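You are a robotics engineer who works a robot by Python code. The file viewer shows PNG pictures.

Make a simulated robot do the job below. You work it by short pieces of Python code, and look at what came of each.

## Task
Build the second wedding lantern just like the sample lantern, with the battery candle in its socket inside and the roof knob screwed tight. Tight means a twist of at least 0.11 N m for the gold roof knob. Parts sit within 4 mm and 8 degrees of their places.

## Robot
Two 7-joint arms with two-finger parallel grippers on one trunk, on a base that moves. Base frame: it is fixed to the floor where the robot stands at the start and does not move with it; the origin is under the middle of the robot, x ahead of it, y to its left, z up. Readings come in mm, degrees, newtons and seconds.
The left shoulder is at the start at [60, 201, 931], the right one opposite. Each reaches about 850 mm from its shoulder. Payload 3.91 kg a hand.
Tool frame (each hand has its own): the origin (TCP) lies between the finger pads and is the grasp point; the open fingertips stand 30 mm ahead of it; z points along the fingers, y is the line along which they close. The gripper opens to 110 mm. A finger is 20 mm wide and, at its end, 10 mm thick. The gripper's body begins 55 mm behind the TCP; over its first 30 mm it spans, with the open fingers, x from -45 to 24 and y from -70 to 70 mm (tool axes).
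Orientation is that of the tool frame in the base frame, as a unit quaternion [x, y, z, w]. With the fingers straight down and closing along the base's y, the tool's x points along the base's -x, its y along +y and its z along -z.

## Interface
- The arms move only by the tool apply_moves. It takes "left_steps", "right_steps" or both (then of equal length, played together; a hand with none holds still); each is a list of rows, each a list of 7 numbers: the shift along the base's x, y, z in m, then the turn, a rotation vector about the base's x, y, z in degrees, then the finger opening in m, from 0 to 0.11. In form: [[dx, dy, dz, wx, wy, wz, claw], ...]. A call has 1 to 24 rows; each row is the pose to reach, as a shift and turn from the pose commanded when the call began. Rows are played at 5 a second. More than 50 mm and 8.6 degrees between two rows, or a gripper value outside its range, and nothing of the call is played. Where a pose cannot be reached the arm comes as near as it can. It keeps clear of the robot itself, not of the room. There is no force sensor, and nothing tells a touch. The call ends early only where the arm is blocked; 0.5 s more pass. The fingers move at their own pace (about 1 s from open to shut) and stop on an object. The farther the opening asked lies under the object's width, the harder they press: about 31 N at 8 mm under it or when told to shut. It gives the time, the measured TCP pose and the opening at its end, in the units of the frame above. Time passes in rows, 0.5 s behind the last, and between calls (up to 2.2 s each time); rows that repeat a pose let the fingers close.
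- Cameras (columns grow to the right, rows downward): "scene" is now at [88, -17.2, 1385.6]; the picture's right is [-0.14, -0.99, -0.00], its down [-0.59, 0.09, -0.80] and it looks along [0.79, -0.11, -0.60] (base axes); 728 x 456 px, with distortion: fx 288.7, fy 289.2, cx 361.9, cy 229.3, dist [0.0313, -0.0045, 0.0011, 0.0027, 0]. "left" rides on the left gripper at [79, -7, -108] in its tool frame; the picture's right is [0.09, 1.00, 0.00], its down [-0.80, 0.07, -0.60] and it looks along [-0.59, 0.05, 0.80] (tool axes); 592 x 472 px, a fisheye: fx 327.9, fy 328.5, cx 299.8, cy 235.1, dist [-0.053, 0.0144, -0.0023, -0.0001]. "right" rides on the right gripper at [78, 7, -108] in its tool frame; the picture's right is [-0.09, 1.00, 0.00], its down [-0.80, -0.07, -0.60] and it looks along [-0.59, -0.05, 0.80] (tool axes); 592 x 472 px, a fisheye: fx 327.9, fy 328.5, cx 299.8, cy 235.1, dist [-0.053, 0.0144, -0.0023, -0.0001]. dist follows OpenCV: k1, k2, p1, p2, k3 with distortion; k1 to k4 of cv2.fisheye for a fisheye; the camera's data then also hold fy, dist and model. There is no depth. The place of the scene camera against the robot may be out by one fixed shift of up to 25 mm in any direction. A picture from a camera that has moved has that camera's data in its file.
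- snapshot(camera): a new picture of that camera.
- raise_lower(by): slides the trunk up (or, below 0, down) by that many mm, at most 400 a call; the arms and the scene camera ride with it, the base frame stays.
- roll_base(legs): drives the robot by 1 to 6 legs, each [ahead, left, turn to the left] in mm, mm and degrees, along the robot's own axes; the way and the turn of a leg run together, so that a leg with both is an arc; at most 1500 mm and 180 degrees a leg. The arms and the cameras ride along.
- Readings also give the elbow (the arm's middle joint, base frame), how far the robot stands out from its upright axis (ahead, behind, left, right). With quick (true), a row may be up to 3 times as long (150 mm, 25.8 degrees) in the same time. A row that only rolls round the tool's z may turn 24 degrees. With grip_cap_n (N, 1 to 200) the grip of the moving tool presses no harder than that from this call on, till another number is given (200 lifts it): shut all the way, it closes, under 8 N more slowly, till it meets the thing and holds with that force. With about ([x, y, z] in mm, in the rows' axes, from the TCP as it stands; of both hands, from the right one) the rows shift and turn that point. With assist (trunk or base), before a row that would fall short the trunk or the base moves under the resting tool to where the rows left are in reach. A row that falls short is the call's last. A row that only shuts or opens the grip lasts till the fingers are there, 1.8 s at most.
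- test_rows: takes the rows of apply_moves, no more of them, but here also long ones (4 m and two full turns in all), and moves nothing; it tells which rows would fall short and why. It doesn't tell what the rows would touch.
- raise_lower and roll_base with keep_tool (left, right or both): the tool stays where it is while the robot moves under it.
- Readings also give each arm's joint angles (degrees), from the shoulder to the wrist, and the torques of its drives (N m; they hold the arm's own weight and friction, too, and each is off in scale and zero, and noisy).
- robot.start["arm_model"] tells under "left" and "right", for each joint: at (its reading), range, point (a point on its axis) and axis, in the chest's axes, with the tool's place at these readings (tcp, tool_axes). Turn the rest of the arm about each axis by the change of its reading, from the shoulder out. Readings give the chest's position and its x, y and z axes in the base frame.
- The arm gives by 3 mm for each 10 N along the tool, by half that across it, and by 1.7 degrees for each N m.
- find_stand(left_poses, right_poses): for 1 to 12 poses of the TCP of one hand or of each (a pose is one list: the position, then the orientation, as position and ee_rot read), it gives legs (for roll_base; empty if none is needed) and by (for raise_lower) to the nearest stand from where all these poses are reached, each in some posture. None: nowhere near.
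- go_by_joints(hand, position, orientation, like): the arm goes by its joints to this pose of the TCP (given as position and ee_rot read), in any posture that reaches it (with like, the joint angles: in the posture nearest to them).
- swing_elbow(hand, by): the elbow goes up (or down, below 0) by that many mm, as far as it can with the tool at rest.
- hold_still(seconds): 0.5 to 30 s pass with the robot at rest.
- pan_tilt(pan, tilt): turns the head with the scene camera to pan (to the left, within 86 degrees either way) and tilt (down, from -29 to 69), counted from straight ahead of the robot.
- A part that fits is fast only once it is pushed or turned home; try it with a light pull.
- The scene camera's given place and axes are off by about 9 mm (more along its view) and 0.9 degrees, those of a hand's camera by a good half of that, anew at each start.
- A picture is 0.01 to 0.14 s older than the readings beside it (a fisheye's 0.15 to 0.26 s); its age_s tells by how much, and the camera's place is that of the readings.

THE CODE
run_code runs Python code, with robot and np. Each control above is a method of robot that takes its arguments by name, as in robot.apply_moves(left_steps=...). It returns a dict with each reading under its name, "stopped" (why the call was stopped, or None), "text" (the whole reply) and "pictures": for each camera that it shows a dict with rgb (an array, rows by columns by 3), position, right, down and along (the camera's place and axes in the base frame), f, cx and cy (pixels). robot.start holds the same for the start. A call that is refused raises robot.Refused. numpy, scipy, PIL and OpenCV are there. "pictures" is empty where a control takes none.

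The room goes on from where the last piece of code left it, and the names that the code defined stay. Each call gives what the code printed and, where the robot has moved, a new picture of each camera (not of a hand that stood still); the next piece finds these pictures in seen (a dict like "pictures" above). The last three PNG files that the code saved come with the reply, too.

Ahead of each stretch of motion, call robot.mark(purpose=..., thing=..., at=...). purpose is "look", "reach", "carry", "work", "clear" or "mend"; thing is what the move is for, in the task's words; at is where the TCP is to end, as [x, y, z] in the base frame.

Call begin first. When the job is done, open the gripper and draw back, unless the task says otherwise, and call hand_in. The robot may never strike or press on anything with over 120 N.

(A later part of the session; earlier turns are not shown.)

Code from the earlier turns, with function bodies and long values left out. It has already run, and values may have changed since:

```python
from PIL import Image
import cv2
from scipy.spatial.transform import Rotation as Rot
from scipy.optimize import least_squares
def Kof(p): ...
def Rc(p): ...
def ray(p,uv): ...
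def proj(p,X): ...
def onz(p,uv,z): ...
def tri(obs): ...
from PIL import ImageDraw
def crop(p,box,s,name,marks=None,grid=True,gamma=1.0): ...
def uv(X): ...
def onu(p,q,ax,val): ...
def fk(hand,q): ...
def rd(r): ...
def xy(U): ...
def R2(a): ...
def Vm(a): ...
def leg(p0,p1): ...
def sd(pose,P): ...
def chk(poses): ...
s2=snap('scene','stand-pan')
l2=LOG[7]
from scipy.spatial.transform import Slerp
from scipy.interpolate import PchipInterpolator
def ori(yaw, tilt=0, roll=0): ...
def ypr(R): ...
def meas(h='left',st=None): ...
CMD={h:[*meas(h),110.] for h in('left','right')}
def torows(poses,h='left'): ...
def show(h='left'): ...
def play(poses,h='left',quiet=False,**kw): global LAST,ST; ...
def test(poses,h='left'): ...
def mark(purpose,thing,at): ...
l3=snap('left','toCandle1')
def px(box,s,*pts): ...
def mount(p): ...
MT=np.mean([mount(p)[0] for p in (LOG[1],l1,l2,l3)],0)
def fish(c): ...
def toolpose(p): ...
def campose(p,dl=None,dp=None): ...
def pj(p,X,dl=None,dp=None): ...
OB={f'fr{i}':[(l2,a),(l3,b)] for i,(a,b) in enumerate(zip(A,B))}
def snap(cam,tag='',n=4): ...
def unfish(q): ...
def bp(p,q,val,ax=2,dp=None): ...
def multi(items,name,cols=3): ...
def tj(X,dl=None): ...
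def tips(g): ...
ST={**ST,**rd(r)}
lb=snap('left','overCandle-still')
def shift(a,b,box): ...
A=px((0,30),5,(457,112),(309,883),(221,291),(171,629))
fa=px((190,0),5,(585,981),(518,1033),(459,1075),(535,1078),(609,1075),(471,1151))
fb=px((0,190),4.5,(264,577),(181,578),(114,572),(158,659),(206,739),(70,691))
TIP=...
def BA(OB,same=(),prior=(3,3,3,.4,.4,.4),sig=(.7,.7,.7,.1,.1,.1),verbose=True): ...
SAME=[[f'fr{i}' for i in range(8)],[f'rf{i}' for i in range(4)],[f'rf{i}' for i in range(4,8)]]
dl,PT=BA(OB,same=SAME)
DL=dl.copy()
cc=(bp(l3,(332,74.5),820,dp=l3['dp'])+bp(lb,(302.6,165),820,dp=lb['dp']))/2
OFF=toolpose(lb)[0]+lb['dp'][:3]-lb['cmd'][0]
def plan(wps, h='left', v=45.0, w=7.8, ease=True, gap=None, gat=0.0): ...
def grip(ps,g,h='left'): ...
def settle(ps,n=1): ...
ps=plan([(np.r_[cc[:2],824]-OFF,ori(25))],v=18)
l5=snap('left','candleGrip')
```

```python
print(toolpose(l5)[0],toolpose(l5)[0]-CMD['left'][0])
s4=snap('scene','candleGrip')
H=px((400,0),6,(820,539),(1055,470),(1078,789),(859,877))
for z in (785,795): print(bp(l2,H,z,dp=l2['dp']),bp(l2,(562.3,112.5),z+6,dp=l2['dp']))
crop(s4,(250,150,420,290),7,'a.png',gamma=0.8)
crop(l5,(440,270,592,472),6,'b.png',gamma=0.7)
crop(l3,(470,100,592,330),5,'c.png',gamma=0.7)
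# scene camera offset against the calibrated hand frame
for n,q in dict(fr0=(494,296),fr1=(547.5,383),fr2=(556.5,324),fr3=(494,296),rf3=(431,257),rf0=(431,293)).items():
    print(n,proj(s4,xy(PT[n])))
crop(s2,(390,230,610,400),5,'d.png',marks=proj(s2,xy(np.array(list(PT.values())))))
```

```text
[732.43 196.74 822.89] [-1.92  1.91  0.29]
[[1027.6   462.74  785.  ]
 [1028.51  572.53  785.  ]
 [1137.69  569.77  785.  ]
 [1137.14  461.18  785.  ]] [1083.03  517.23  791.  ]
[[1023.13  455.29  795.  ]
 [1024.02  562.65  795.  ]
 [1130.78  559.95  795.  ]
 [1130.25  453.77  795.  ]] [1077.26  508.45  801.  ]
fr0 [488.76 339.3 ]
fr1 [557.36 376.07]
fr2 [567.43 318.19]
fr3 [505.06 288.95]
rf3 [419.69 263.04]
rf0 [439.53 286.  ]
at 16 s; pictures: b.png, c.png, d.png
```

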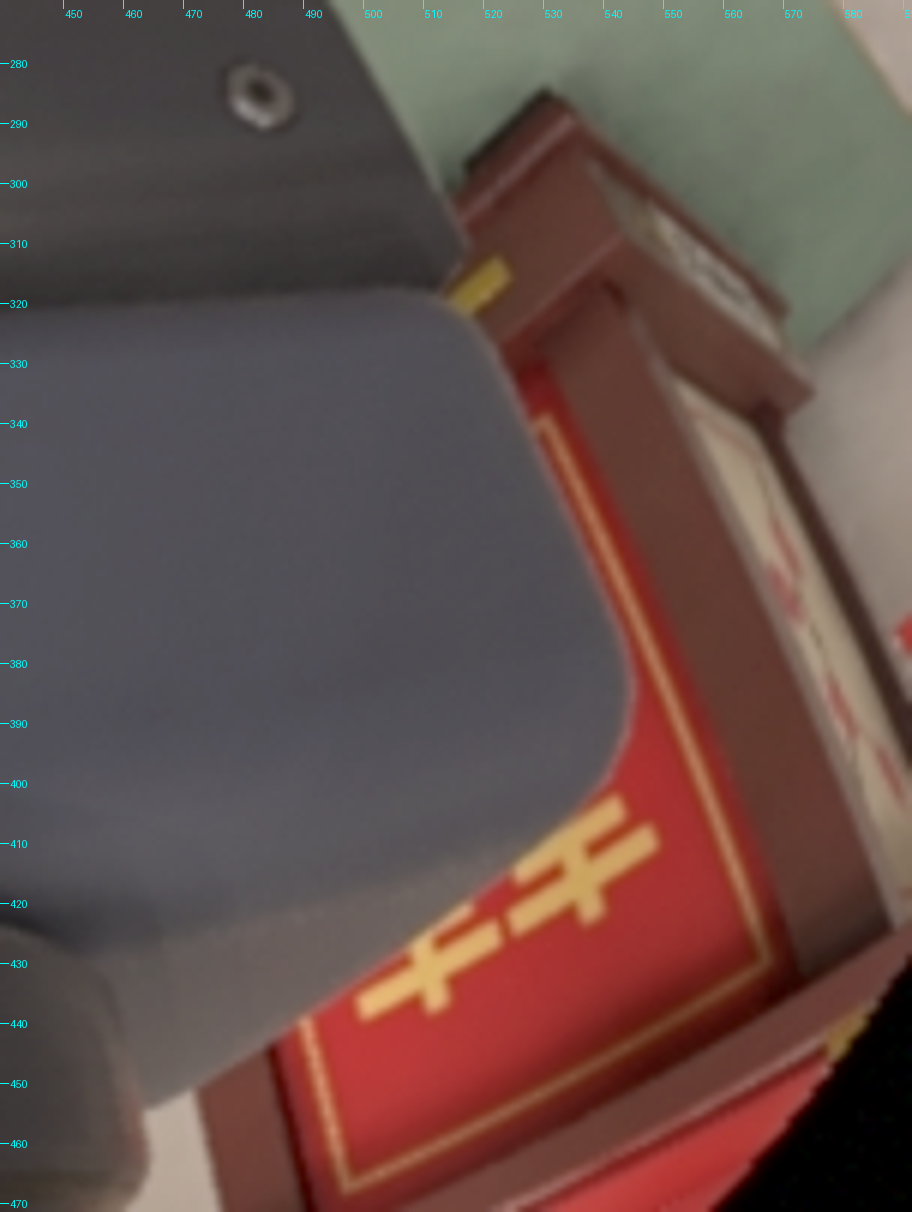

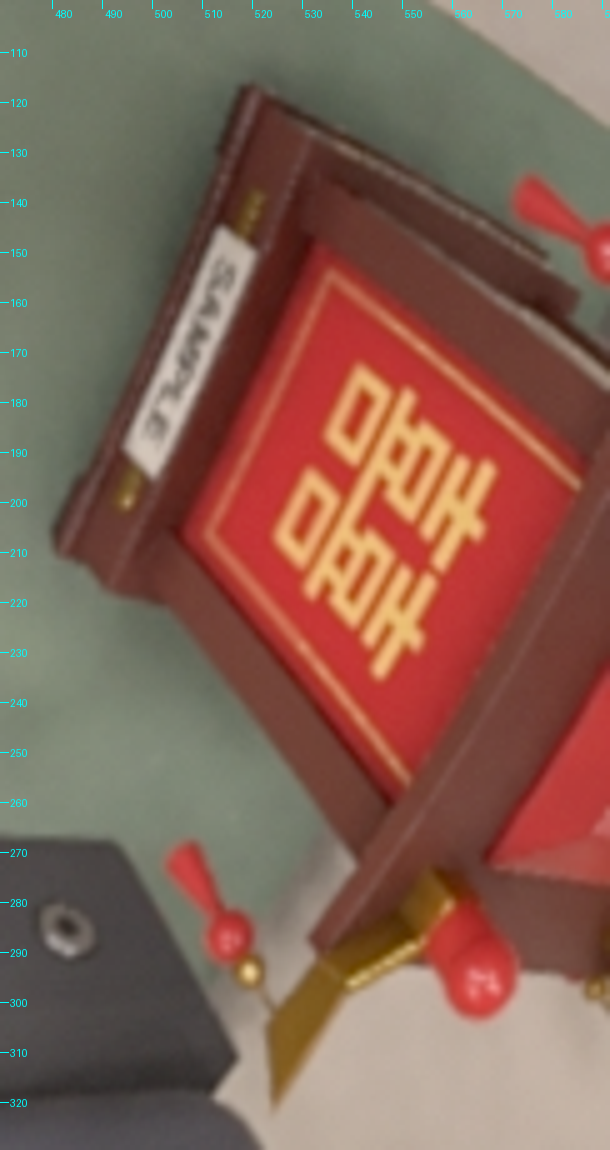

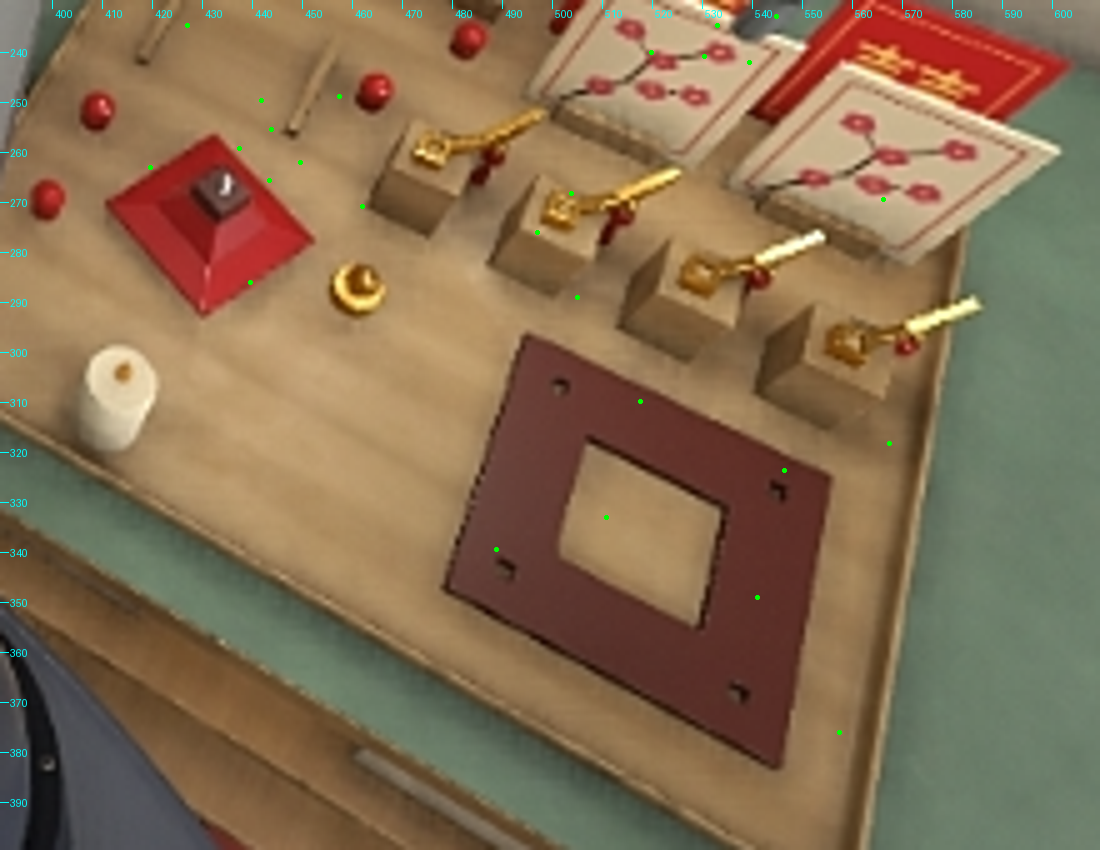

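```python
# scene camera pose against the calibrated frame (head stays as it is)
Q=px((390,230),5,(443,588),(779,770),(832,477),(526,333),(559,553),(701,629),(727,506),(586,436),(204,317),(315,240),(214,133),(105,203),(600,86),(652,90),(696,97),(662,61),(630,29),(720,52))
N=[f'fr{i}' for i in range(8)]+[f'rf{i}' for i in range(4)]+[f'fl{i}' for i in range(6)]
def scal(p,x):
    q=dict(p);R=Rot.from_rotvec(np.radians(x[3:])).as_matrix()@Rc(p);q['position']=p['position']+x[:3];q['right'],q['down'],q['along']=R.T;return q
s=least_squares(lambda x:np.r_[((proj(scal(s2,x),xy(np.array([PT[n] for n in N])))-Q)/.3).ravel(),x[:3]/15,x[3:]/.8],np.zeros(6));SCX=s.x;print(uv(SCX[:3]),SCX[3:],np.std(s.fun))
ps=plan([((742,200,890),ori(28)),((860,270,945),ori(48)),((985,370,950),ori(72)),((1072,500,950),ori(95))]);test(ps)
mark('carry','battery candle',(1078,510,852))
play(settle(ps))
l6=snap('left','candleOverBase')
crop(l6,(200,30,420,260),5,'a.png',gamma=0.75)
crop(l6,(430,60,592,330),4,'b.png',gamma=0.7)
```

```text
[19.17 -3.21  9.7 ] [-0.71 -0.25 -0.6 ] 0.9699910720962506
15 rows: every row is in reach
t=19.9 tcp [1072.05  502.15  949.7 ] ypr [94.88  0.07  0.09] gap 35.8 | meas-cmd [ 0.05  2.15 -0.3 ] [ 0.06  0.1  -0.12]
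   q [43.2, 50.0, -22.8, 41.6, 6.4, 73.8, 69.5] tq [-3.9, -20.2, -0.3, -6.01, -0.07, 0.07, 0.09] elbow [ 798.57  371.93 1243.5 ] chest z 1100.4 stopped None
at 20 s; pictures: scene, left, a.png, b.png
```

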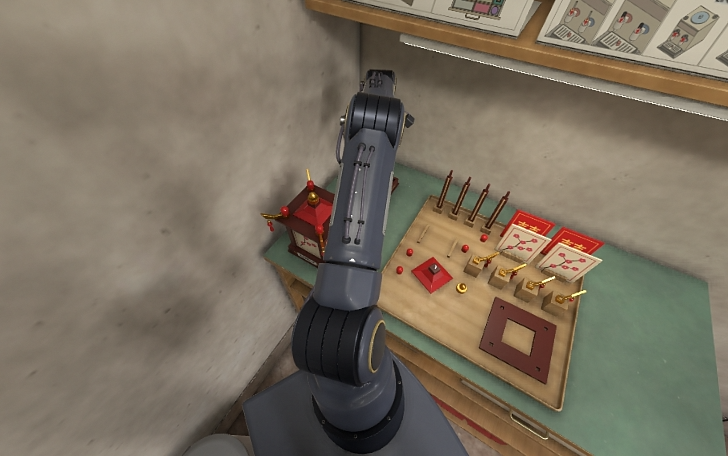

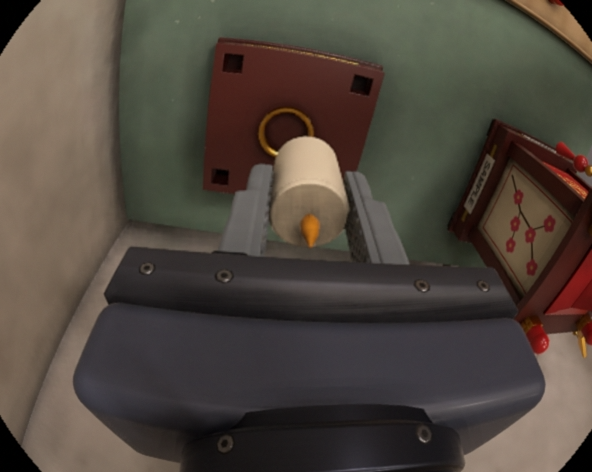

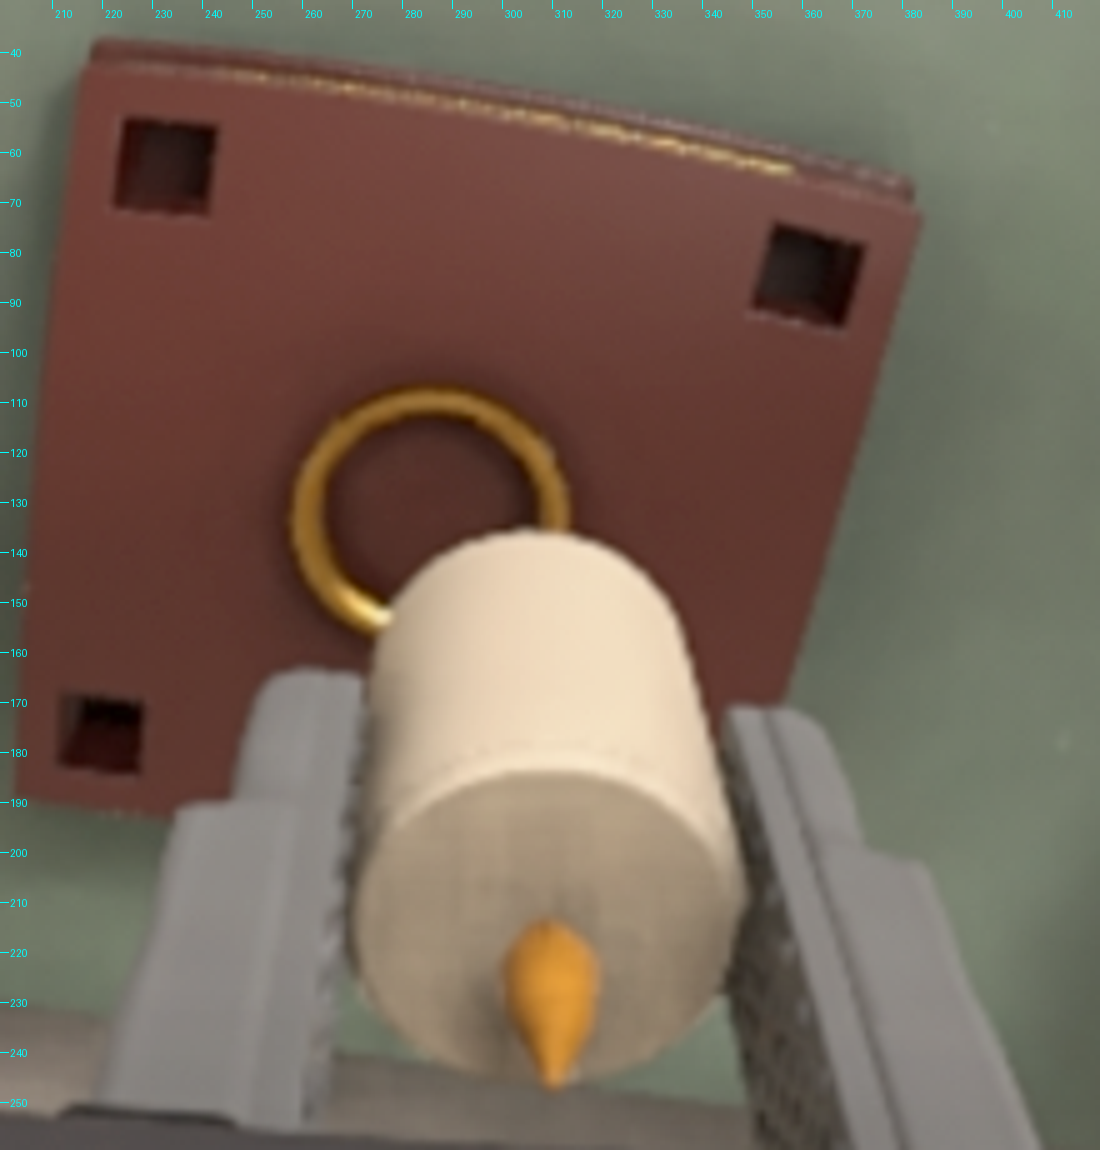

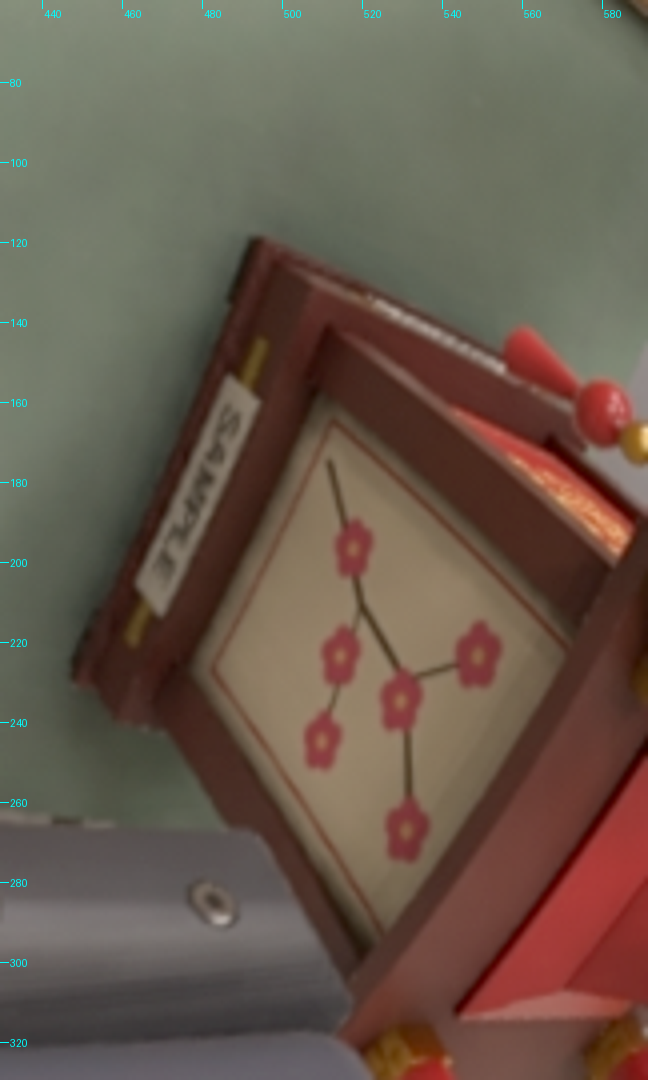

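```python
from scipy.ndimage import map_coordinates, spline_filter
from scipy.spatial import ConvexHull
def Rz(a): return Rot.from_euler('z',a,degrees=True)
BODY=np.array([(127,246),(300,257),(495,266),(519,312),(547,384),(540,404),(466,456),(466,472),(175,472),(120,442),(74,390),(80,350),(104,300),(104,290)])
def gmask(p,extra=(),grow=3):
    m=np.zeros((472,592),np.uint8);cv2.fillPoly(m,[BODY.astype(np.int32)],1)
    g=p['rd'][p['cam']+'_finger_gap']/2
    for s in(-1,1):
        for (z0,z1,t,w) in((14,30.5,10,10),(-50,16,15,11.5)):
            c=np.array([(x,s*(g+y),z) for x in(-w,w) for y in(0,t) for z in np.linspace(z0,z1,4)]);q=tj(c)
            cv2.fillConvexPoly(m,q[ConvexHull(q).vertices].round().astype(np.int32),1)
    for q in list(extra)+list(p.get('occ',[])):
        q=np.array(q,float);cv2.fillConvexPoly(m,q[ConvexHull(q).vertices].round().astype(np.int32),1)
    yy,xx=np.mgrid[:472,:592];m[np.hypot(xx-299.8,yy-235.1)>345]=1;m[:3]=1;m[-3:]=1;m[:,:3]=1;m[:,-3:]=1
    return cv2.dilate(m,np.ones((2*grow+1,2*grow+1),np.uint8))>0
def seg(a,b,n=8,t0=.1,t1=.9):
    a=np.array(a,float);b=np.array(b,float);t=np.linspace(t0,t1,n)[:,None];P=a+(b-a)*t;return np.stack([P,P+(b-a)/np.linalg.norm(b-a)*.2])
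def poly(c,n=8,sides=None,t0=.12,t1=.88):
    return np.concatenate([seg(c[i],c[(i+1)%len(c)],n,t0,t1) for i in (range(len(c)) if sides is None else sides)],1)
def sq(cx,cy,z,h,h2=None):
    h2=h if h2 is None else h2
    return np.array([(cx-h,cy-h2,z),(cx+h,cy-h2,z),(cx+h,cy+h2,z),(cx-h,cy+h2,z)])   # sides: 0 -v,1 +u,2 +v,3 -u
def circ(c,r,a0=0,a1=360,n=24):
    a=np.radians(np.linspace(a0,a1,n,endpoint=(a1-a0)<360));f=lambda a:np.c_[c[0]+r*np.cos(a),c[1]+r*np.sin(a),np.full(len(a),c[2])];return np.stack([f(a),f(a+.2/r)])
def place(E,pos,yaw=0,rx=0,ry=0):
    M=(Rot.from_euler('ZYX',[yaw,ry,rx],degrees=True)).as_matrix();return np.asarray(E)@M.T+np.array(pos,float)
def edges(p,q,q2,rng,thr=4.,pol=0):
    if 'spl' not in p: p['spl']=[spline_filter(p['rgb'][...,c].astype(float),3) for c in range(3)]
    t=q2-q;t/=np.linalg.norm(t,axis=1)[:,None]+1e-12;n=np.c_[-t[:,1],t[:,0]]
    s=np.arange(-rng-1.5,rng+1.51,.25);w=np.array([-1,0,1.])
    S=q[:,None,None]+s[None,:,None,None]*n[:,None,None]+w[None,None,:,None]*t[:,None,None]
    I=np.stack([map_coordinates(c,[S[...,1],S[...,0]],order=3,prefilter=False,mode='nearest').mean(2) for c in p['spl']],-1)
    D=(I[:,4:]-I[:,:-4]);G=np.linalg.norm(D,axis=2);s=s[2:-2]
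    if pol: G=np.maximum(pol*D.sum(2),0)/1.732
    k=np.argmax(G*np.exp(-.5*(s/(1.5*rng))**2),1);i=np.arange(len(q));ok=(k>0)&(k<len(s)-1);k=np.clip(k,1,len(s)-2)
    for _ in range(3): k=np.clip(k+(G[i,k+1]>G[i,k])*1-(G[i,k-1]>G[i,k])*1,1,len(s)-2)
    a,b,c=G[i,k-1],G[i,k],G[i,k+1];d=s[k]+.25*np.clip(.5*(a-c)/np.minimum(a-2*b+c,-1e-9),-1,1)
    return q+d[:,None]*n,n,ok&(b>thr)&(np.abs(d)<=rng+.3)
def fit(P,free,terms,rngs=(4,2.5,1.5),pts=(),extra=None,sig=.35,verbose=True,draw=None):
    # P: dict of values; free: name->prior sigma; terms: (picture, fn(P)->(2,N,3), frame 'w' or 't', options)
    P=dict(P);P0={k:np.atleast_1d(np.array(P[k],float)) for k in free};ks=list(free);sz=[P0[k].size for k in ks]
    x0=np.concatenate([P0[k] for k in ks]);sg=np.concatenate([np.broadcast_to(np.array(free[k],float),P0[k].shape) for k in ks])
    def un(x):
        Q=dict(P);i=0
        for k,n in zip(ks,sz): Q[k]=x[i:i+n] if np.ndim(P[k]) else x[i];i+=n
        return Q
    def pr(Q,p,X,fr,cache):
        dl=Q.get('dl',DL)
        if fr=='t': return tj(X,dl)
        if id(p) not in cache: cache[id(p)]=campose(p,dl,Q.get('dp:'+p['tag'],p.get('dp')))
        o,R=cache[id(p)];return fish((X-o)@R)
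    x=x0.copy()
    for rng in rngs:
        Q=un(x);M=[];ca={}
        for T in terms:
            p,fn,fr=T[:3];o=T[3] if len(T)>3 else {}
            q=pr(Q,p,fn(Q),fr,ca);e,n,ok=edges(p,q[0],q[1],min(rng,o.get('rng',99)),o.get('thr',4.),o.get('pol',0))
            ins=(q[0,:,0]>3)&(q[0,:,0]<588)&(q[0,:,1]>3)&(q[0,:,1]<468);ok&=ins
            if not o.get('nomask'):
                if 'msk' not in p: p['msk']=gmask(p)
                ii=np.clip(q[0].round().astype(int),0,[591,471]);ok&=~p['msk'][ii[:,1],ii[:,0]]
            M.append((e,n,ok))
        def f(x):
            Q=un(x);ca={};r=[(x-x0)/sg]
            for T,(e,n,ok) in zip(terms,M):
                if ok.any(): r.append(((pr(Q,T[0],T[1](Q)[0][ok],T[2],ca)-e[ok])*n[ok]).sum(1)/sig)
            for p,fn,fr,q,s_ in pts: r.append(((pr(Q,p,np.array(fn(Q),float),fr,ca)-q)/s_).ravel())
            if extra: r.append(np.ravel(extra(Q)))
            return np.concatenate(r)
        npri=len(x0)
        def rho(z):
            o=np.array([2*(np.sqrt(1+z)-1),1/np.sqrt(1+z),-.5*(1+z)**-1.5]);o[0,:npri]=z[:npri];o[1,:npri]=1;o[2,:npri]=0;return o
        s=least_squares(f,x,loss=rho,x_scale=np.minimum(sg,1),max_nfev=40);x=s.x
    Q=un(x);sd_=np.sqrt(np.diag(np.linalg.pinv(s.jac.T@s.jac)));E=un(sd_)
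    if verbose:
        for k in ks: print('  ',k,np.round(Q[k],2),'+-',np.round(E[k],2))
        print('   n',[int(m[2].sum()) for m in M],'med|r| px',np.round(np.median(np.abs(s.fun[npri:]))*sig,3))
    ca={};Q['_v']=[(T[0],pr(Q,T[0],T[1](Q)[0],T[2],ca),m) for T,m in zip(terms,M)]
    return Q
def view(Q,p,name,box=None,s=None,gamma=.7):
    V=[v for v in Q['_v'] if v[0] is p];A=np.concatenate([v[1] for v in V]);ok=np.concatenate([v[2][2] for v in V])
    if box is None:
        B=A[ok] if ok.any() else A;box=(max(0,int(B[:,0].min())-15),max(0,int(B[:,1].min())-15),min(592,int(B[:,0].max())+15),min(472,int(B[:,1].max())+15))
    s=s or int(max(2,min(10,1100/max(box[2]-box[0],box[3]-box[1]))))
    crop(p,box,s,name,gamma=gamma);im=Image.open(name);d=ImageDraw.Draw(im)
    for m,o in zip(A,ok):
        X=(m[0]-box[0]+.5)*s;Y=(m[1]-box[1]+.5)*s;d.ellipse([X-1.5,Y-1.5,X+1.5,Y+1.5],fill=(0,255,0) if o else (80,80,255))
    im.save(name)
H6=px((200,30),5,(166,166),(809,274),(102,735))
for i,j,n in((0,3,'hBR'),(1,0,'hFR'),(2,2,'hBL')): OB[n]=[(l2,H[j]),(l6,H6[i])]
OB['bcFR']=[(l2,px((400,0),6,(776,492))[0]),(l6,px((200,30),5,(924,216))[0])]
OB['bcBL']=[(l2,px((400,0),6,(1109,821))[0]),(l6,px((200,30),5,(14,797))[0])]
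OB['bcBR']=[(l2,px((400,0),6,(826,938))[0]),(l6,px((200,30),5,(84,66))[0])]
OB['sBR']=[(l3,px((470,100),5,(110,592))[0]),(l6,px((430,60),4,(313,290))[0])]
OB['bead']=[(l3,px((470,100),5,(228,938))[0]),(l6,px((430,60),4,(603,412))[0]),(l2,px((400,0),6,(953,70))[0])]
OB['bead2']=[(l3,px((470,100),5,(249,971))[0]),(l6,px((430,60),4,(638,442))[0]),(l2,px((400,0),6,(987,72))[0])]
SAME=SAME[:3]+[['hBR','hFR','hBL','bcFR','bcBL','bcBR','sBR']]
dl,PT=BA(OB,same=SAME);DL=dl.copy()
for n in SAME[3]+['bead','fr0']: print(n,PT[n])
```

```text
dl [ -1.    -4.95 -10.05  -0.51  -0.05   0.05   9.27  30.34   0.12] +- [0.61 0.48 1.36 0.14 0.14 0.12 0.26 1.08 0.46] rms 0.7040448010692458
stand [-0.44 -0.73  0.38 -0.02  0.04 -0.24]
toCandle1 [ 0.5  -0.03  0.56 -0.03 -0.05  0.04]
overCandle-still [ 0.23  0.65 -0.86  0.07  0.04  0.04]
candleOverBase [-0.26  0.07 -0.24 -0.    0.03  0.02]
tip res [-0.48 -0.87 -0.82  1.29  0.64 -0.21  0.22 -0.9   0.49  0.35  0.75 -0.24 -0.55  0.42 -0.27 -0.39]
hBR [1137.93  460.28  791.63]
hFR [1028.56  461.41  791.63]
hBL [1139.6   570.04  791.61]
bcFR [1011.37  446.22  791.65]
bcBL [1156.73  586.09  791.6 ]
bcBR [1154.11  443.56  791.64]
sBR [864.35 461.53 791.61]
bead [882.41 442.04 911.64]
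fr0 [740.94  15.97 769.92]
at 20 s; pictures: none, as the robot has not moved
```

```python
def B_(Q,E): return place(E,Q['b'],Q['byaw'])
CORN=dict(FR=(-1,-1),BR=(1,-1),BL=(1,1),FL=(-1,1))
def base_holes(Q,which=CORN): return B_(Q,np.concatenate([poly(sq(CORN[k][0]*Q['hp'],CORN[k][1]*Q['hp'],0,Q['hh']),5,t0=.22,t1=.78) for k in which],1))
def base_out(Q,sides=None): return B_(Q,poly(sq(0,0,0,Q['hb']),16,sides,.04,.96))
def ring(Q,r='ro',a0=0,a1=360): return B_(Q,circ((0,0,Q['rz']),Q[r],a0,a1,24))
M=dict(b=np.array([1083.6,515.6,791.6]),byaw=-.8,hp=54.8,hh=7.3,hb=71.,ro=23.,ri=18.5,rz=2.)
# candle in the tool frame
def cand(Q,z,a0,a1): return circ((Q['c'][0],Q['c'][1],Q[z]),Q['cr'],a0,a1,20)
def cside(Q):
    o=MT+DL[:3];d=o[:2]-Q['c'];a=np.arctan2(d[1],d[0]);b=np.arccos(Q['cr']/np.linalg.norm(d))
    return np.concatenate([seg(np.r_[Q['c']+Q['cr']*np.array([np.cos(t),np.sin(t)]),34],np.r_[Q['c']+Q['cr']*np.array([np.cos(t),np.sin(t)]),Q['cb']],6) for t in(a-b,a+b)],1)
C=dict(c=np.array([-2.,0]),cr=18.,ct=8.,cb=60.)
Qc=fit(C,dict(c=5,ct=10,cb=10,cr=.15),[(l6,lambda Q:cand(Q,'ct',-60,60),'t',dict(nomask=1)),(l6,lambda Q:cand(Q,'ct',115,155),'t',dict(nomask=1)),(l6,lambda Q:cand(Q,'ct',205,245),'t',dict(nomask=1)),(l6,lambda Q:cand(Q,'cb',-75,75),'t',dict(nomask=1)),(l6,cside,'t',dict(nomask=1))],rngs=(6,3,1.5))
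view(Qc,l6,'c.png')
l6['occ']=[tj(np.r_[cand(Qc,'ct',0,360)[0],cand(Qc,'cb',0,360)[0]])]
Q=fit(M,dict(b=3,byaw=2,hp=2,hh=1,hb=2,ro=3,ri=3,rz=2),[(l6,base_holes,'w'),(l6,lambda Q:base_out(Q,[1,2,3]),'w'),(l6,ring,'w'),(l6,lambda Q:ring(Q,'ri'),'w'),
   (l2,base_holes,'w'),(l2,lambda Q:base_out(Q,[1,2]),'w'),(l2,ring,'w'),(l2,lambda Q:ring(Q,'ri'),'w')],rngs=(2,1.5,1))
view(Q,l6,'a.png');view(Q,l2,'b.png')
```

```text
c [-3.78  0.87] +- [0.68 0.12]
   ct 7.51 +- 1.04
   cb 64.48 +- 1.59
   cr 17.98 +- 0.15
   n [18, 20, 18, 20, 11] med|r| px 0.534
   b [1084.28  516.16  791.13] +- [0.05 0.1  0.17]
   byaw -0.91 +- 0.05
   hp 54.91 +- 0.06
   hh 8.18 +- 0.05
   hb 71.68 +- 0.09
   ro 22.68 +- 0.13
   ri 19.33 +- 0.11
   rz 4.94 +- 0.31
   n [60, 29, 12, 16, 80, 32, 24, 24] med|r| px 0.204
at 20 s; pictures: c.png, a.png, b.png
```

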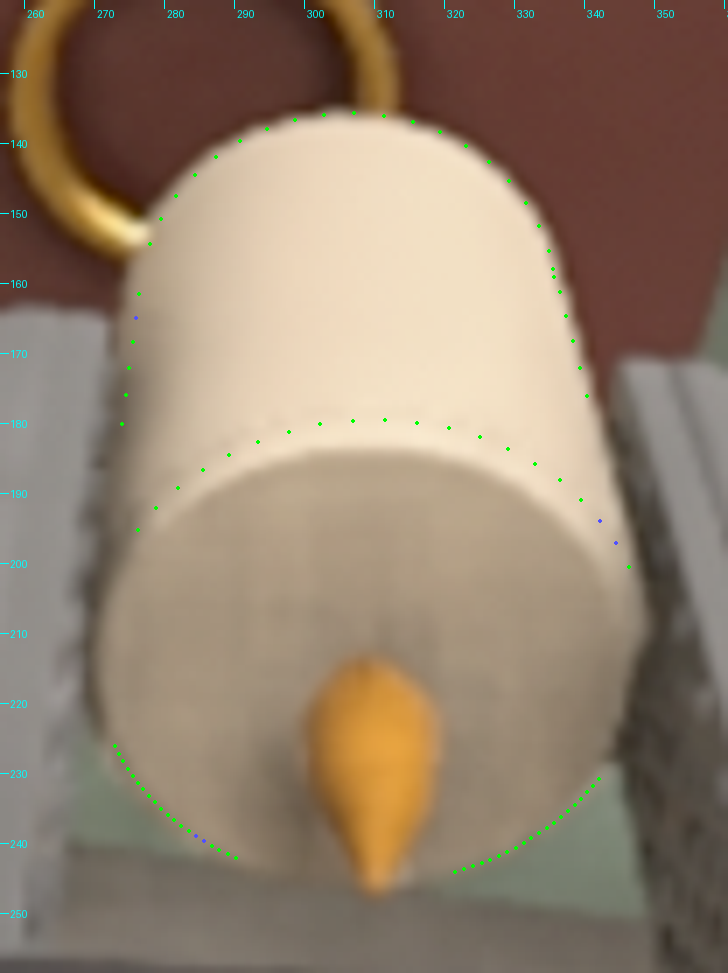

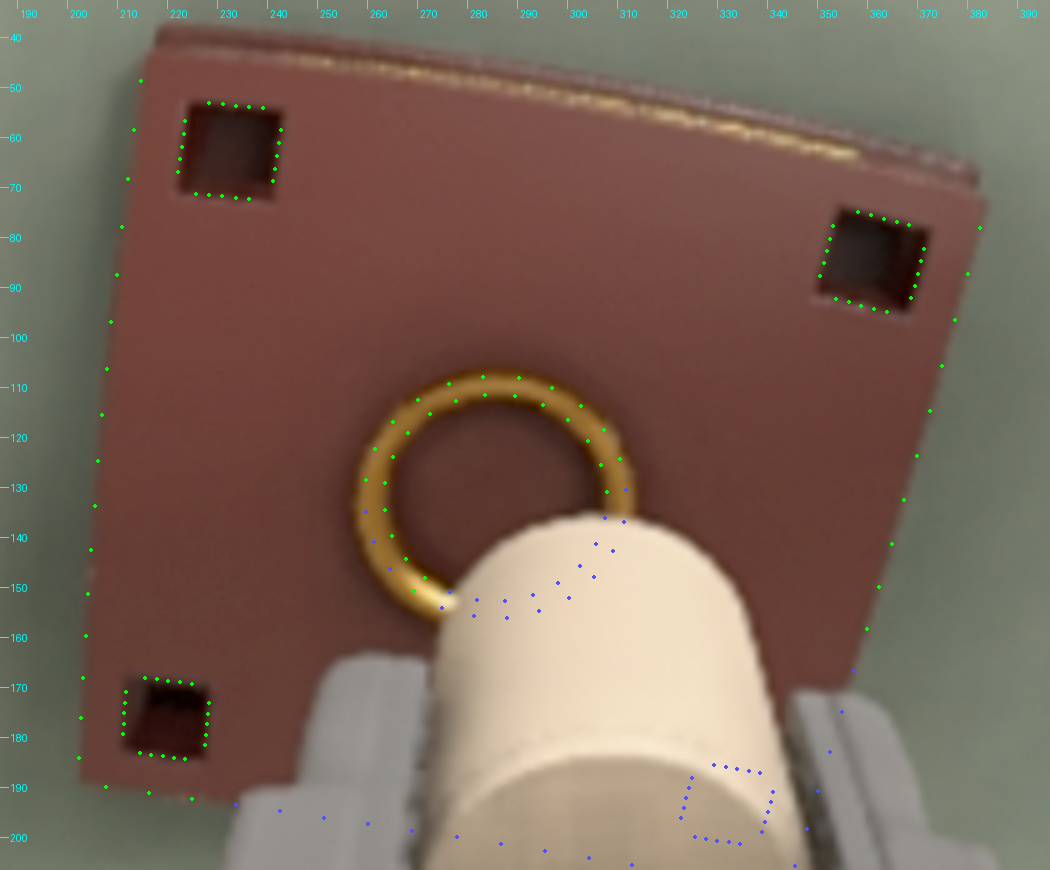

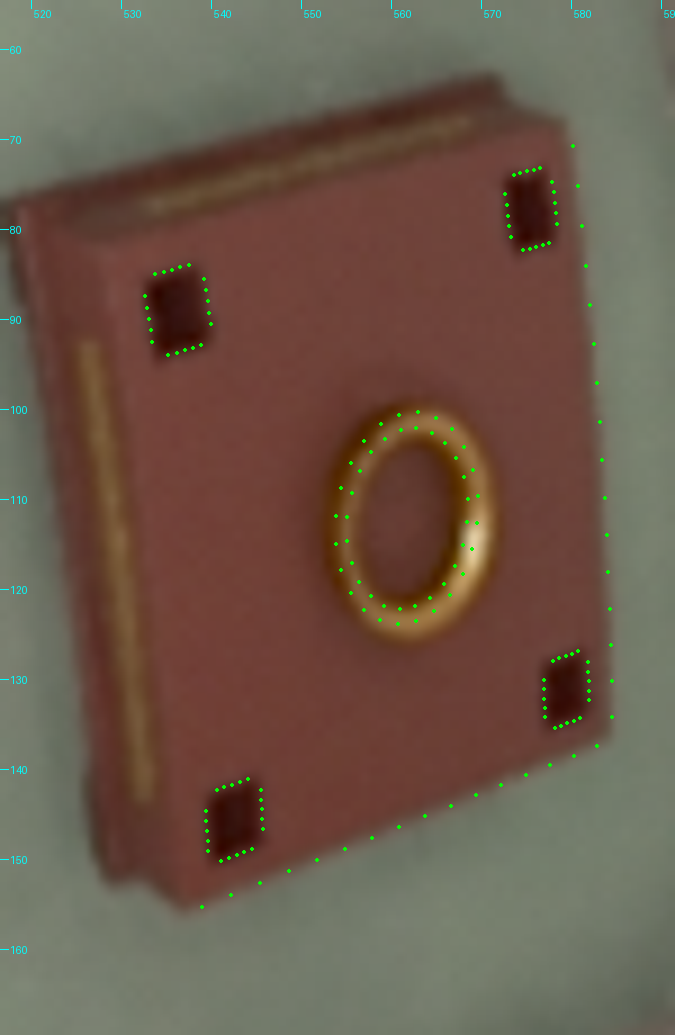

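```python
MB={k:Q[k] for k in M}
def F_(Q,E): return place(E,Q['f'],Q['fyaw'])
def fr_out(Q,s,z=0): return F_(Q,poly(sq(0,0,z,Q['fo']),14,s,.05,.95))
def fr_in(Q,s,z=0): return F_(Q,poly(sq(0,0,z,Q['fi']),8,s))
def fr_holes(Q): return F_(Q,np.concatenate([poly(sq(a*Q['hp'],b*Q['hp'],0,Q['fh']),3,t0=.3,t1=.7) for a,b in CORN.values()],1))
def vis_sq(p,c,h,inner=False,dp=None):
    o=campose(p,None,p.get('dp'))[0]-c;v=[o[1]<-h,o[0]>h,o[1]>h,o[0]<-h] if not inner else [o[1]>-h,o[0]<h,o[1]<h,o[0]>-h]
    return [i for i in range(4) if v[i]],[i for i in range(4) if not v[i]]
def frame_terms(p,c):
    T=[]
    for fn,h,inner in((fr_out,77,False),(fr_in,35,True)):
        a,b=vis_sq(p,c,h,inner)
        if b: T.append((p,lambda Q,fn=fn,b=b:fn(Q,b),'w'))
        if a: T.append((p,lambda Q,fn=fn,a=a:fn(Q,a,-Q['ft']),'w'))
    return T
def tipres(Q):
    return ((tj([(a*Q['tw'],b*(g+Q['tg'])/2,Q['tz']) for g,a,b,q in TIP],Q['dl'])-[q for g,a,b,q in TIP])/np.array([[.25,.25] if a>0 else [.25,1.] for g,a,b,q in TIP])).ravel()
fc=np.mean([PT[f'fr{i}'] for i in range(4)],0)
l5['dp']=np.zeros(6)
def candw(Q,z,a0,a1,r='cr'): return circ((Q['cw'][0],Q['cw'][1],Q[z]),Q[r],a0,a1,20)
G=dict(MB,dl=DL.copy(),f=fc,fyaw=.4,fo=77.5,fi=35.,ft=6.,tw=9.3,tz=30.,tg=0.,cw=np.array([735.5,196.]),czt=814.,czb=764.,cr=18.,fla=822.,cin=np.array([-2.,0,1.]))
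free=dict(b=3,byaw=2,hp=2,hh=1,hb=2,dl=[3,3,3,.4,.4,.4],f=3,fyaw=2,fo=2,fi=2,ft=2,tw=1,tz=.5,tg=.7,cw=5,czt=5,czb=5,cr=.3,fla=10)
for p in(l2,l3,lb,l5,l6): G['dp:'+p['tag']]=np.zeros(6);free['dp:'+p['tag']]=[.7,.7,.7,.12,.12,.12]
terms=sum([frame_terms(p,fc) for p in(l2,l3,lb,l5)],[])+[(l6,base_holes,'w'),(l6,lambda Q:base_out(Q,[1,2,3]),'w'),(l2,base_holes,'w'),(l2,lambda Q:base_out(Q,[1,2]),'w')]
terms+=[(l3,lambda Q:candw(Q,'czt',-70,130),'w'),(l3,lambda Q:candw(Q,'czb',150,270),'w'),(lb,lambda Q:candw(Q,'czt',-55,105),'w'),(lb,lambda Q:candw(Q,'czb',130,280),'w')]
pts=[(p,lambda Q,n=n:Q[n],'w',q,.4) for n in OB if n[:2] in('fl','rf','be','bl','st') for p,q in OB[n]]
for n in OB:
    if n[:2] in('fl','rf','be','bl','st'): G[n]=PT[n];free[n]=10
pts+=[(l3,lambda Q:np.r_[Q['cw'],Q['fla']],'w',(332.9,75.3),.3),(lb,lambda Q:np.r_[Q['cw'],Q['fla']],'w',(303.3,170.8),.5)]
G=fit(G,free,terms,rngs=(5,2.5,1.5),pts=pts,extra=tipres,sig=.5)
view(G,lb,'a.png');view(G,l5,'b.png')
```

```text
b [1084.01  515.89  792.63] +- [0.68 0.84 1.11]
   byaw -0.87 +- 0.13
   hp 54.78 +- 0.17
   hh 8.16 +- 0.07
   hb 71.46 +- 0.23
   dl [ -0.69  -5.15 -10.62  -0.56  -0.1    0.03] +- [0.43 0.32 0.7  0.09 0.1  0.09]
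   f [820.19 -61.99 768.87] +- [0.7  0.74 1.09]
   fyaw 0.34 +- 0.12
   fo 78.14 +- 0.22
   fi 35.06 +- 0.16
   ft 6.12 +- 0.41
   tw 9.29 +- 0.19
   tz 30.07 +- 0.47
   tg 0.34 +- 0.33
   cw [735.1  196.95] +- [0.54 0.49]
   czt 817.7 +- 1.48
   czb 762.83 +- 2.12
   cr 18.11 +- 0.13
   fla 825.3 +- 1.61
   dp:stand [-0.4  -0.99  0.32  0.01  0.03 -0.18] +- [0.53 0.52 0.5  0.08 0.09 0.07]
   dp:toCandle1 [ 0.59 -0.16  0.19 -0.05 -0.07  0.09] +- [0.46 0.43 0.43 0.08 0.09 0.07]
   dp:overCandle-still [-0.28  1.17 -0.69  0.06 -0.    0.02] +- [0.45 0.43 0.5  0.1  0.1  0.07]
   dp:candleGrip [ 0.29 -0.22  0.44 -0.05 -0.03  0.04] +- [0.51 0.5  0.58 0.11 0.1  0.1 ]
   dp:candleOverBase [-0.25  0.23 -0.38 -0.04  0.08  0.06] +- [0.63 0.6  0.57 0.11 0.11 0.09]
   rf0 [812.19 173.64 769.92] +- [0.72 0.56 2.37]
   rf1 [889.58 136.36 770.24] +- [0.99 0.63 2.22]
   rf2 [926.76 212.91 771.23] +- [1.09 0.68 2.21]
   rf3 [850.66 251.44 768.81] +- [0.83 0.81 2.35]
   rf4 [853.51 187.21 810.99] +- [0.89 0.88 2.11]
   rf5 [876.   177.58 803.93] +- [0.89 0.6  1.96]
   rf6 [885.47 199.04 809.31] +- [0.87 0.58 1.87]
   rf7 [863.51 209.35 810.83] +- [0.84 0.66 1.94]
   stick1 [954.8  173.26 769.42] +- [1.29 0.8  2.32]
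   stick2 [956.25 273.64 769.15] +- [1.24 0.94 2.32]
   fl0 [1053.82   27.75  801.48] +- [1.4  0.81 1.49]
   fl1 [1053.52    4.87  815.77] +- [1.4  0.86 1.45]
   fl2 [1053.29  -14.86  825.72] +- [1.42 0.91 1.45]
   fl3 [1055.06    9.81  841.85] +- [1.36 0.82 1.37]
   fl4 [1055.02   33.12  856.2 ] +- [1.32 0.76 1.32]
   fl5 [1055.08  -10.13  865.33] +- [1.35 0.85 1.31]
   blk2 [929.16  44.56 811.41] +- [1.03 0.75 1.34]
   blk2b [929.77  44.86 762.56] +- [1.05 0.72 1.45]
   bead [882.11 441.89 912.26] +- [0.64 0.68 0.95]
   bead2 [881.85 442.28 922.98] +- [0.67 0.68 0.94]
   n [42, 14, 8, 24, 28, 28, 16, 16, 8, 22, 15, 7, 4, 18, 0, 0, 60, 29, 80, 32, 20, 20, 20, 20] med|r| px 0.094
at 20 s; pictures: a.png, b.png
```

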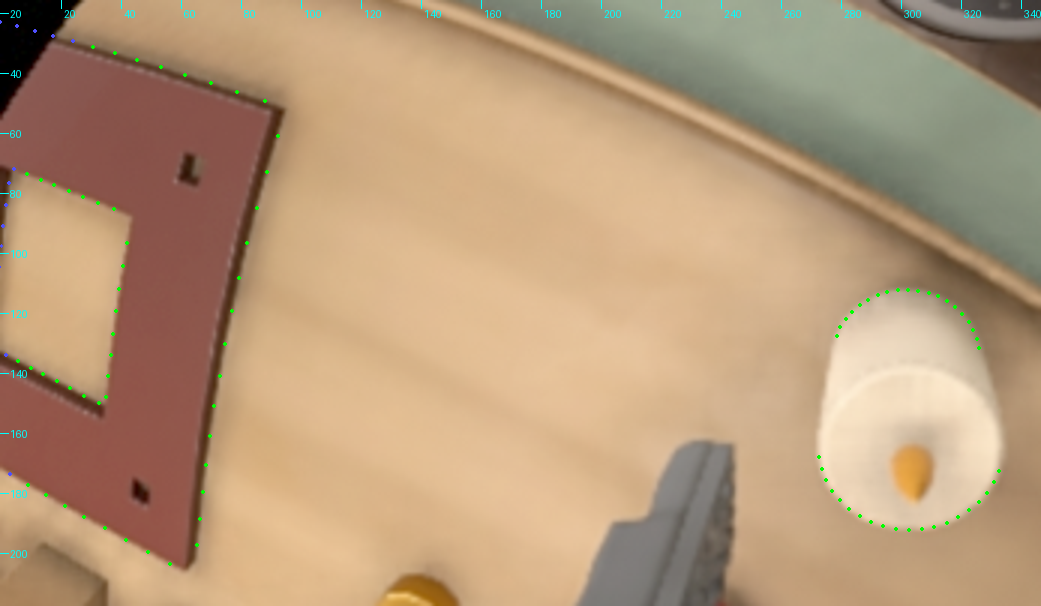

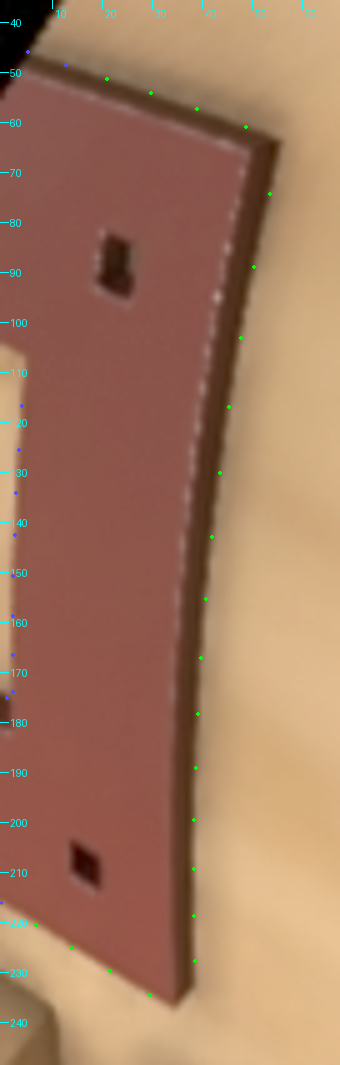

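```python
DL=G['dl'].copy()
for p in(l2,l3,lb,l5,l6): p['dp']=G['dp:'+p['tag']];p.pop('msk',None)
for k in MB: MB[k]=G[k]
for n in PT:
    if n in G: PT[n]=G[n]
def actual(p,dp=None):
    t,R=toolpose(p);dp=p.get('dp',np.zeros(6)) if dp is None else dp;return t+dp[:3],Rot.from_rotvec(np.radians(dp[3:]))*R
l5['cmd']=l5['cmd'];t,R=actual(l5);print('candle in tool by the grasp',R.inv().apply(np.r_[G['cw'],762.8]-t))
for p in(l3,lb,l5,l6): print(p['tag'],actual(p)[0]-p['cmd'][0],np.degrees((actual(p)[1]*p['cmd'][1].inv()).as_rotvec()))
Qc=fit(dict(c=np.array([-2.,0]),cr=18.1,ct=5.6,cb=60.5),dict(c=5),[(l6,lambda Q:cand(Q,'ct',115,155),'t',dict(nomask=1)),(l6,lambda Q:cand(Q,'ct',205,245),'t',dict(nomask=1)),(l6,lambda Q:cand(Q,'cb',-75,75),'t',dict(nomask=1))],rngs=(4,2,1.5))
cin=np.r_[Qc['c'],60.5]
def aim(p,pt_tool,target,Rt):
    # commanded pose that brings the tool point to the target, given the error seen in picture p
    t,R=actual(p);eR=R*p['cmd'][1].inv()
    return np.array(target,float)-Rt.apply(pt_tool)-(t-p['cmd'][0]),eR.inv()*Rt
w=aim(l6,cin,MB['b']+[0,0,13],ori(95));print(w[0])
ps=plan([(w[0]+[0,0,40],w[1]),w],v=25);play(settle(ps))
l7=snap('left','candleHover');l7['occ']=l6['occ']
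def loc(p,terms,M=None,**kw):
    k='dp:'+p['tag'];Q=fit({**(M or MB),k:np.zeros(6)},{k:[1.5,1.5,1.5,.15,.15,.15]},terms,**kw);p['dp']=Q[k]
    t,R=actual(p);print('   actual',t,ypr(R),'-cmd',t-p['cmd'][0]);return Q
Q=loc(l7,[(l7,base_holes,'w'),(l7,lambda Q:base_out(Q,[1,2,3]),'w'),(l7,ring,'w')])
t,R=actual(l7);print('candle bottom - socket',t+R.apply(cin)-MB['b'])
view(Q,l7,'a.png')
```

```text
candle in tool by the grasp [-2.59 -0.46 60.53]
toCandle1 [-1.12  0.65  1.39] [ 0.2   0.07 -0.08]
overCandle-still [-0.26  1.51  1.06] [0.03 0.22 0.25]
candleGrip [-1.64  1.69  0.74] [-0.24  0.16  0.19]
candleOverBase [ 0.65 -0.08  0.57] [-0.06  0.27 -0.1 ]
   c [-2.42  0.59] +- [0.06 0.07]
   n [20, 17, 20] med|r| px 0.506
[1084.15  513.61  865.56]
t=21.3 tcp [1083.12  515.18  866.5 ] ypr [94.98  0.12 -0.22] gap 35.8 | meas-cmd [-1.03  1.58  0.94] [ 0.08  0.06 -0.12]
   q [47.5, 60.7, -21.6, 34.7, 8.0, 69.2, 68.8] tq [-4.46, -21.03, -0.25, -5.7, 0.01, -0.09, 0.04] elbow [ 819.07  384.25 1182.5 ] chest z 1100.4 stopped None
   dp:candleHover [ 0.05 -1.45  5.41  0.02  0.18 -0.  ] +- [0.2  0.15 0.12 0.1  0.12 0.04]
   n [53, 30, 12] med|r| px 0.24
   actual [1084.46  512.48  870.62] [94.87  0.19 -0.05] -cmd [ 0.31 -1.12  5.06]
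candle bottom - socket [-0.3  -0.84 17.5 ]
at 21 s; pictures: scene, left, a.png
```

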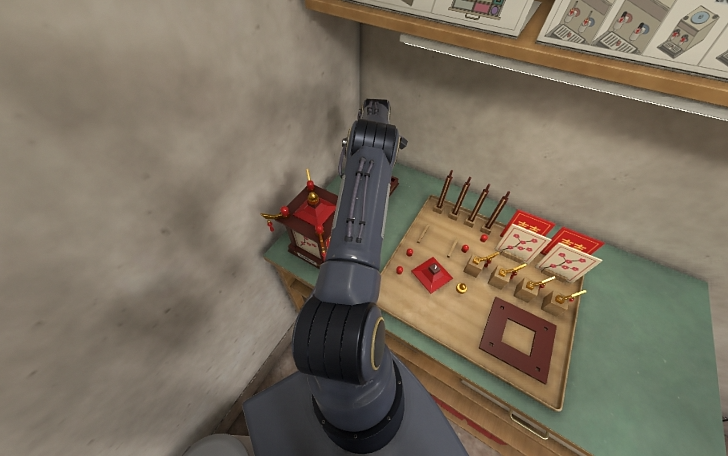

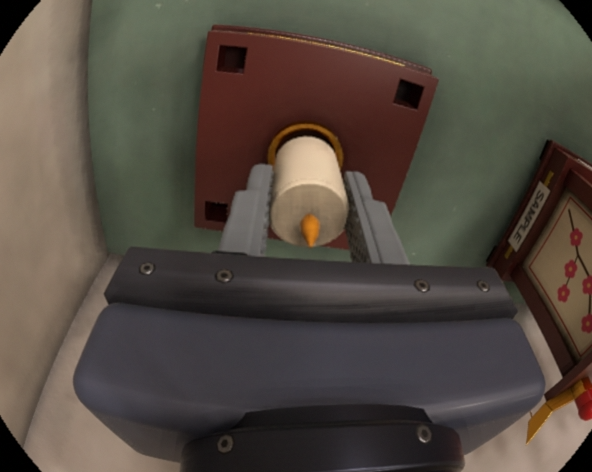

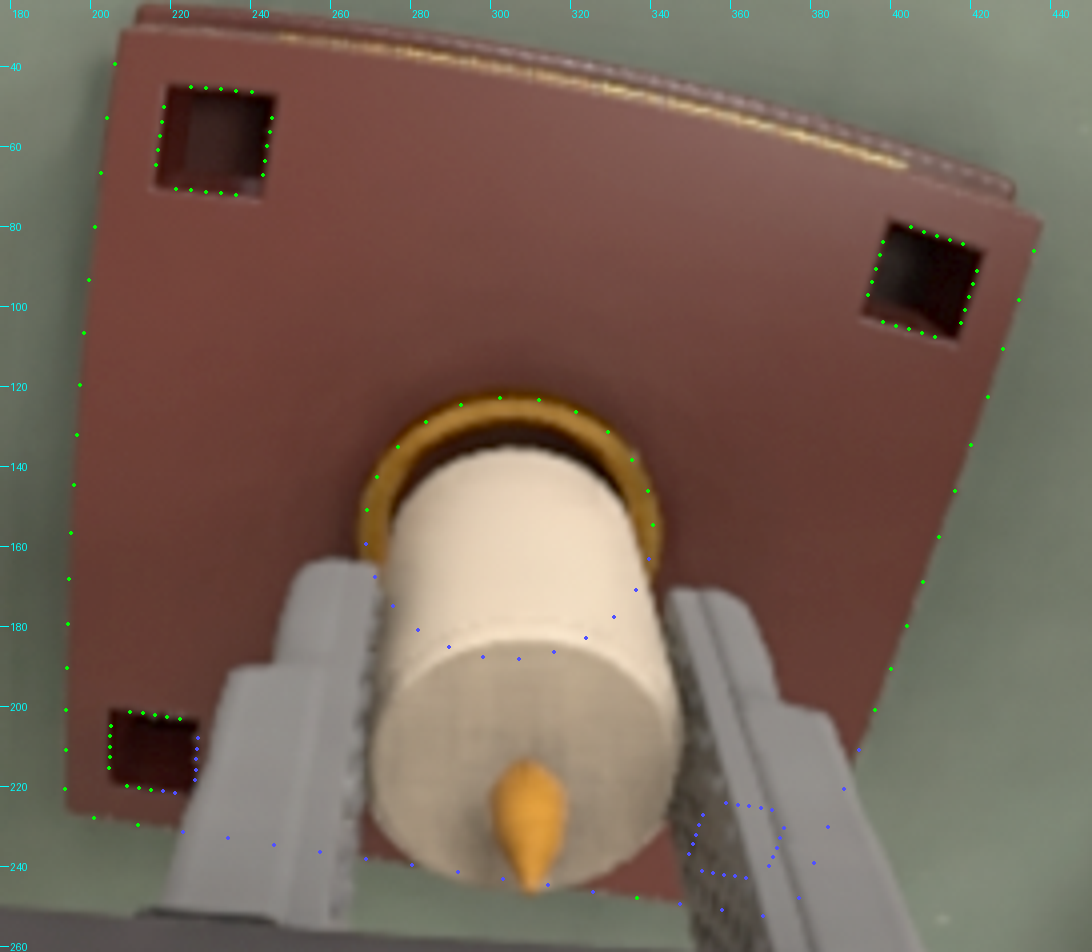

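```python
print(len(ps),[np.round(p[0],1) for p in ps],l7['age_s'])
r=robot.hold_still(seconds=0.5);ST={**ST,**rd(r)};show()
l8=snap('left','candleHover2');l8['occ']=l6['occ']
Q=loc(l8,[(l8,base_holes,'w'),(l8,lambda Q:base_out(Q,[1,2,3]),'w'),(l8,ring,'w')])
t,R=actual(l8);print('candle bottom - socket',t+R.apply(cin)-MB['b'])
print(shift(l7,l8,(200,30,260,90)),shift(l7,l8,(380,70,440,120)))
```

```text
5 [array([1077.5,  506.2,  936.6]), array([1083.6,  513. ,  913.6]), array([1084.2,  513.6,  889.5]), array([1084.2,  513.6,  871.9]), array([1084.2,  513.6,  865.6])] 0.225
t=21.8 tcp [1083.12  515.18  866.9 ] ypr [94.98  0.12 -0.22] gap 35.8 | meas-cmd [-1.03  1.58  1.34] [ 0.08  0.06 -0.12]
   q [47.5, 60.7, -21.6, 34.7, 8.0, 69.2, 68.8] tq [-4.14, -20.72, 0.07, -5.63, 0.05, 0.05, 0.03] elbow [ 819.07  384.25 1182.5 ] chest z 1100.4 stopped None
   dp:candleHover2 [-0.09 -1.5   2.16  0.05  0.13 -0.03] +- [0.18 0.14 0.12 0.09 0.11 0.05]
   n [53, 32, 11] med|r| px 0.269
   actual [1084.38  512.39  867.8 ] [94.84  0.23 -0.11] -cmd [ 0.23 -1.22  2.24]
candle bottom - socket [-0.32 -0.88 14.68]
[-0.94  0.39] [1.56 0.94]
at 22 s; pictures: scene
```

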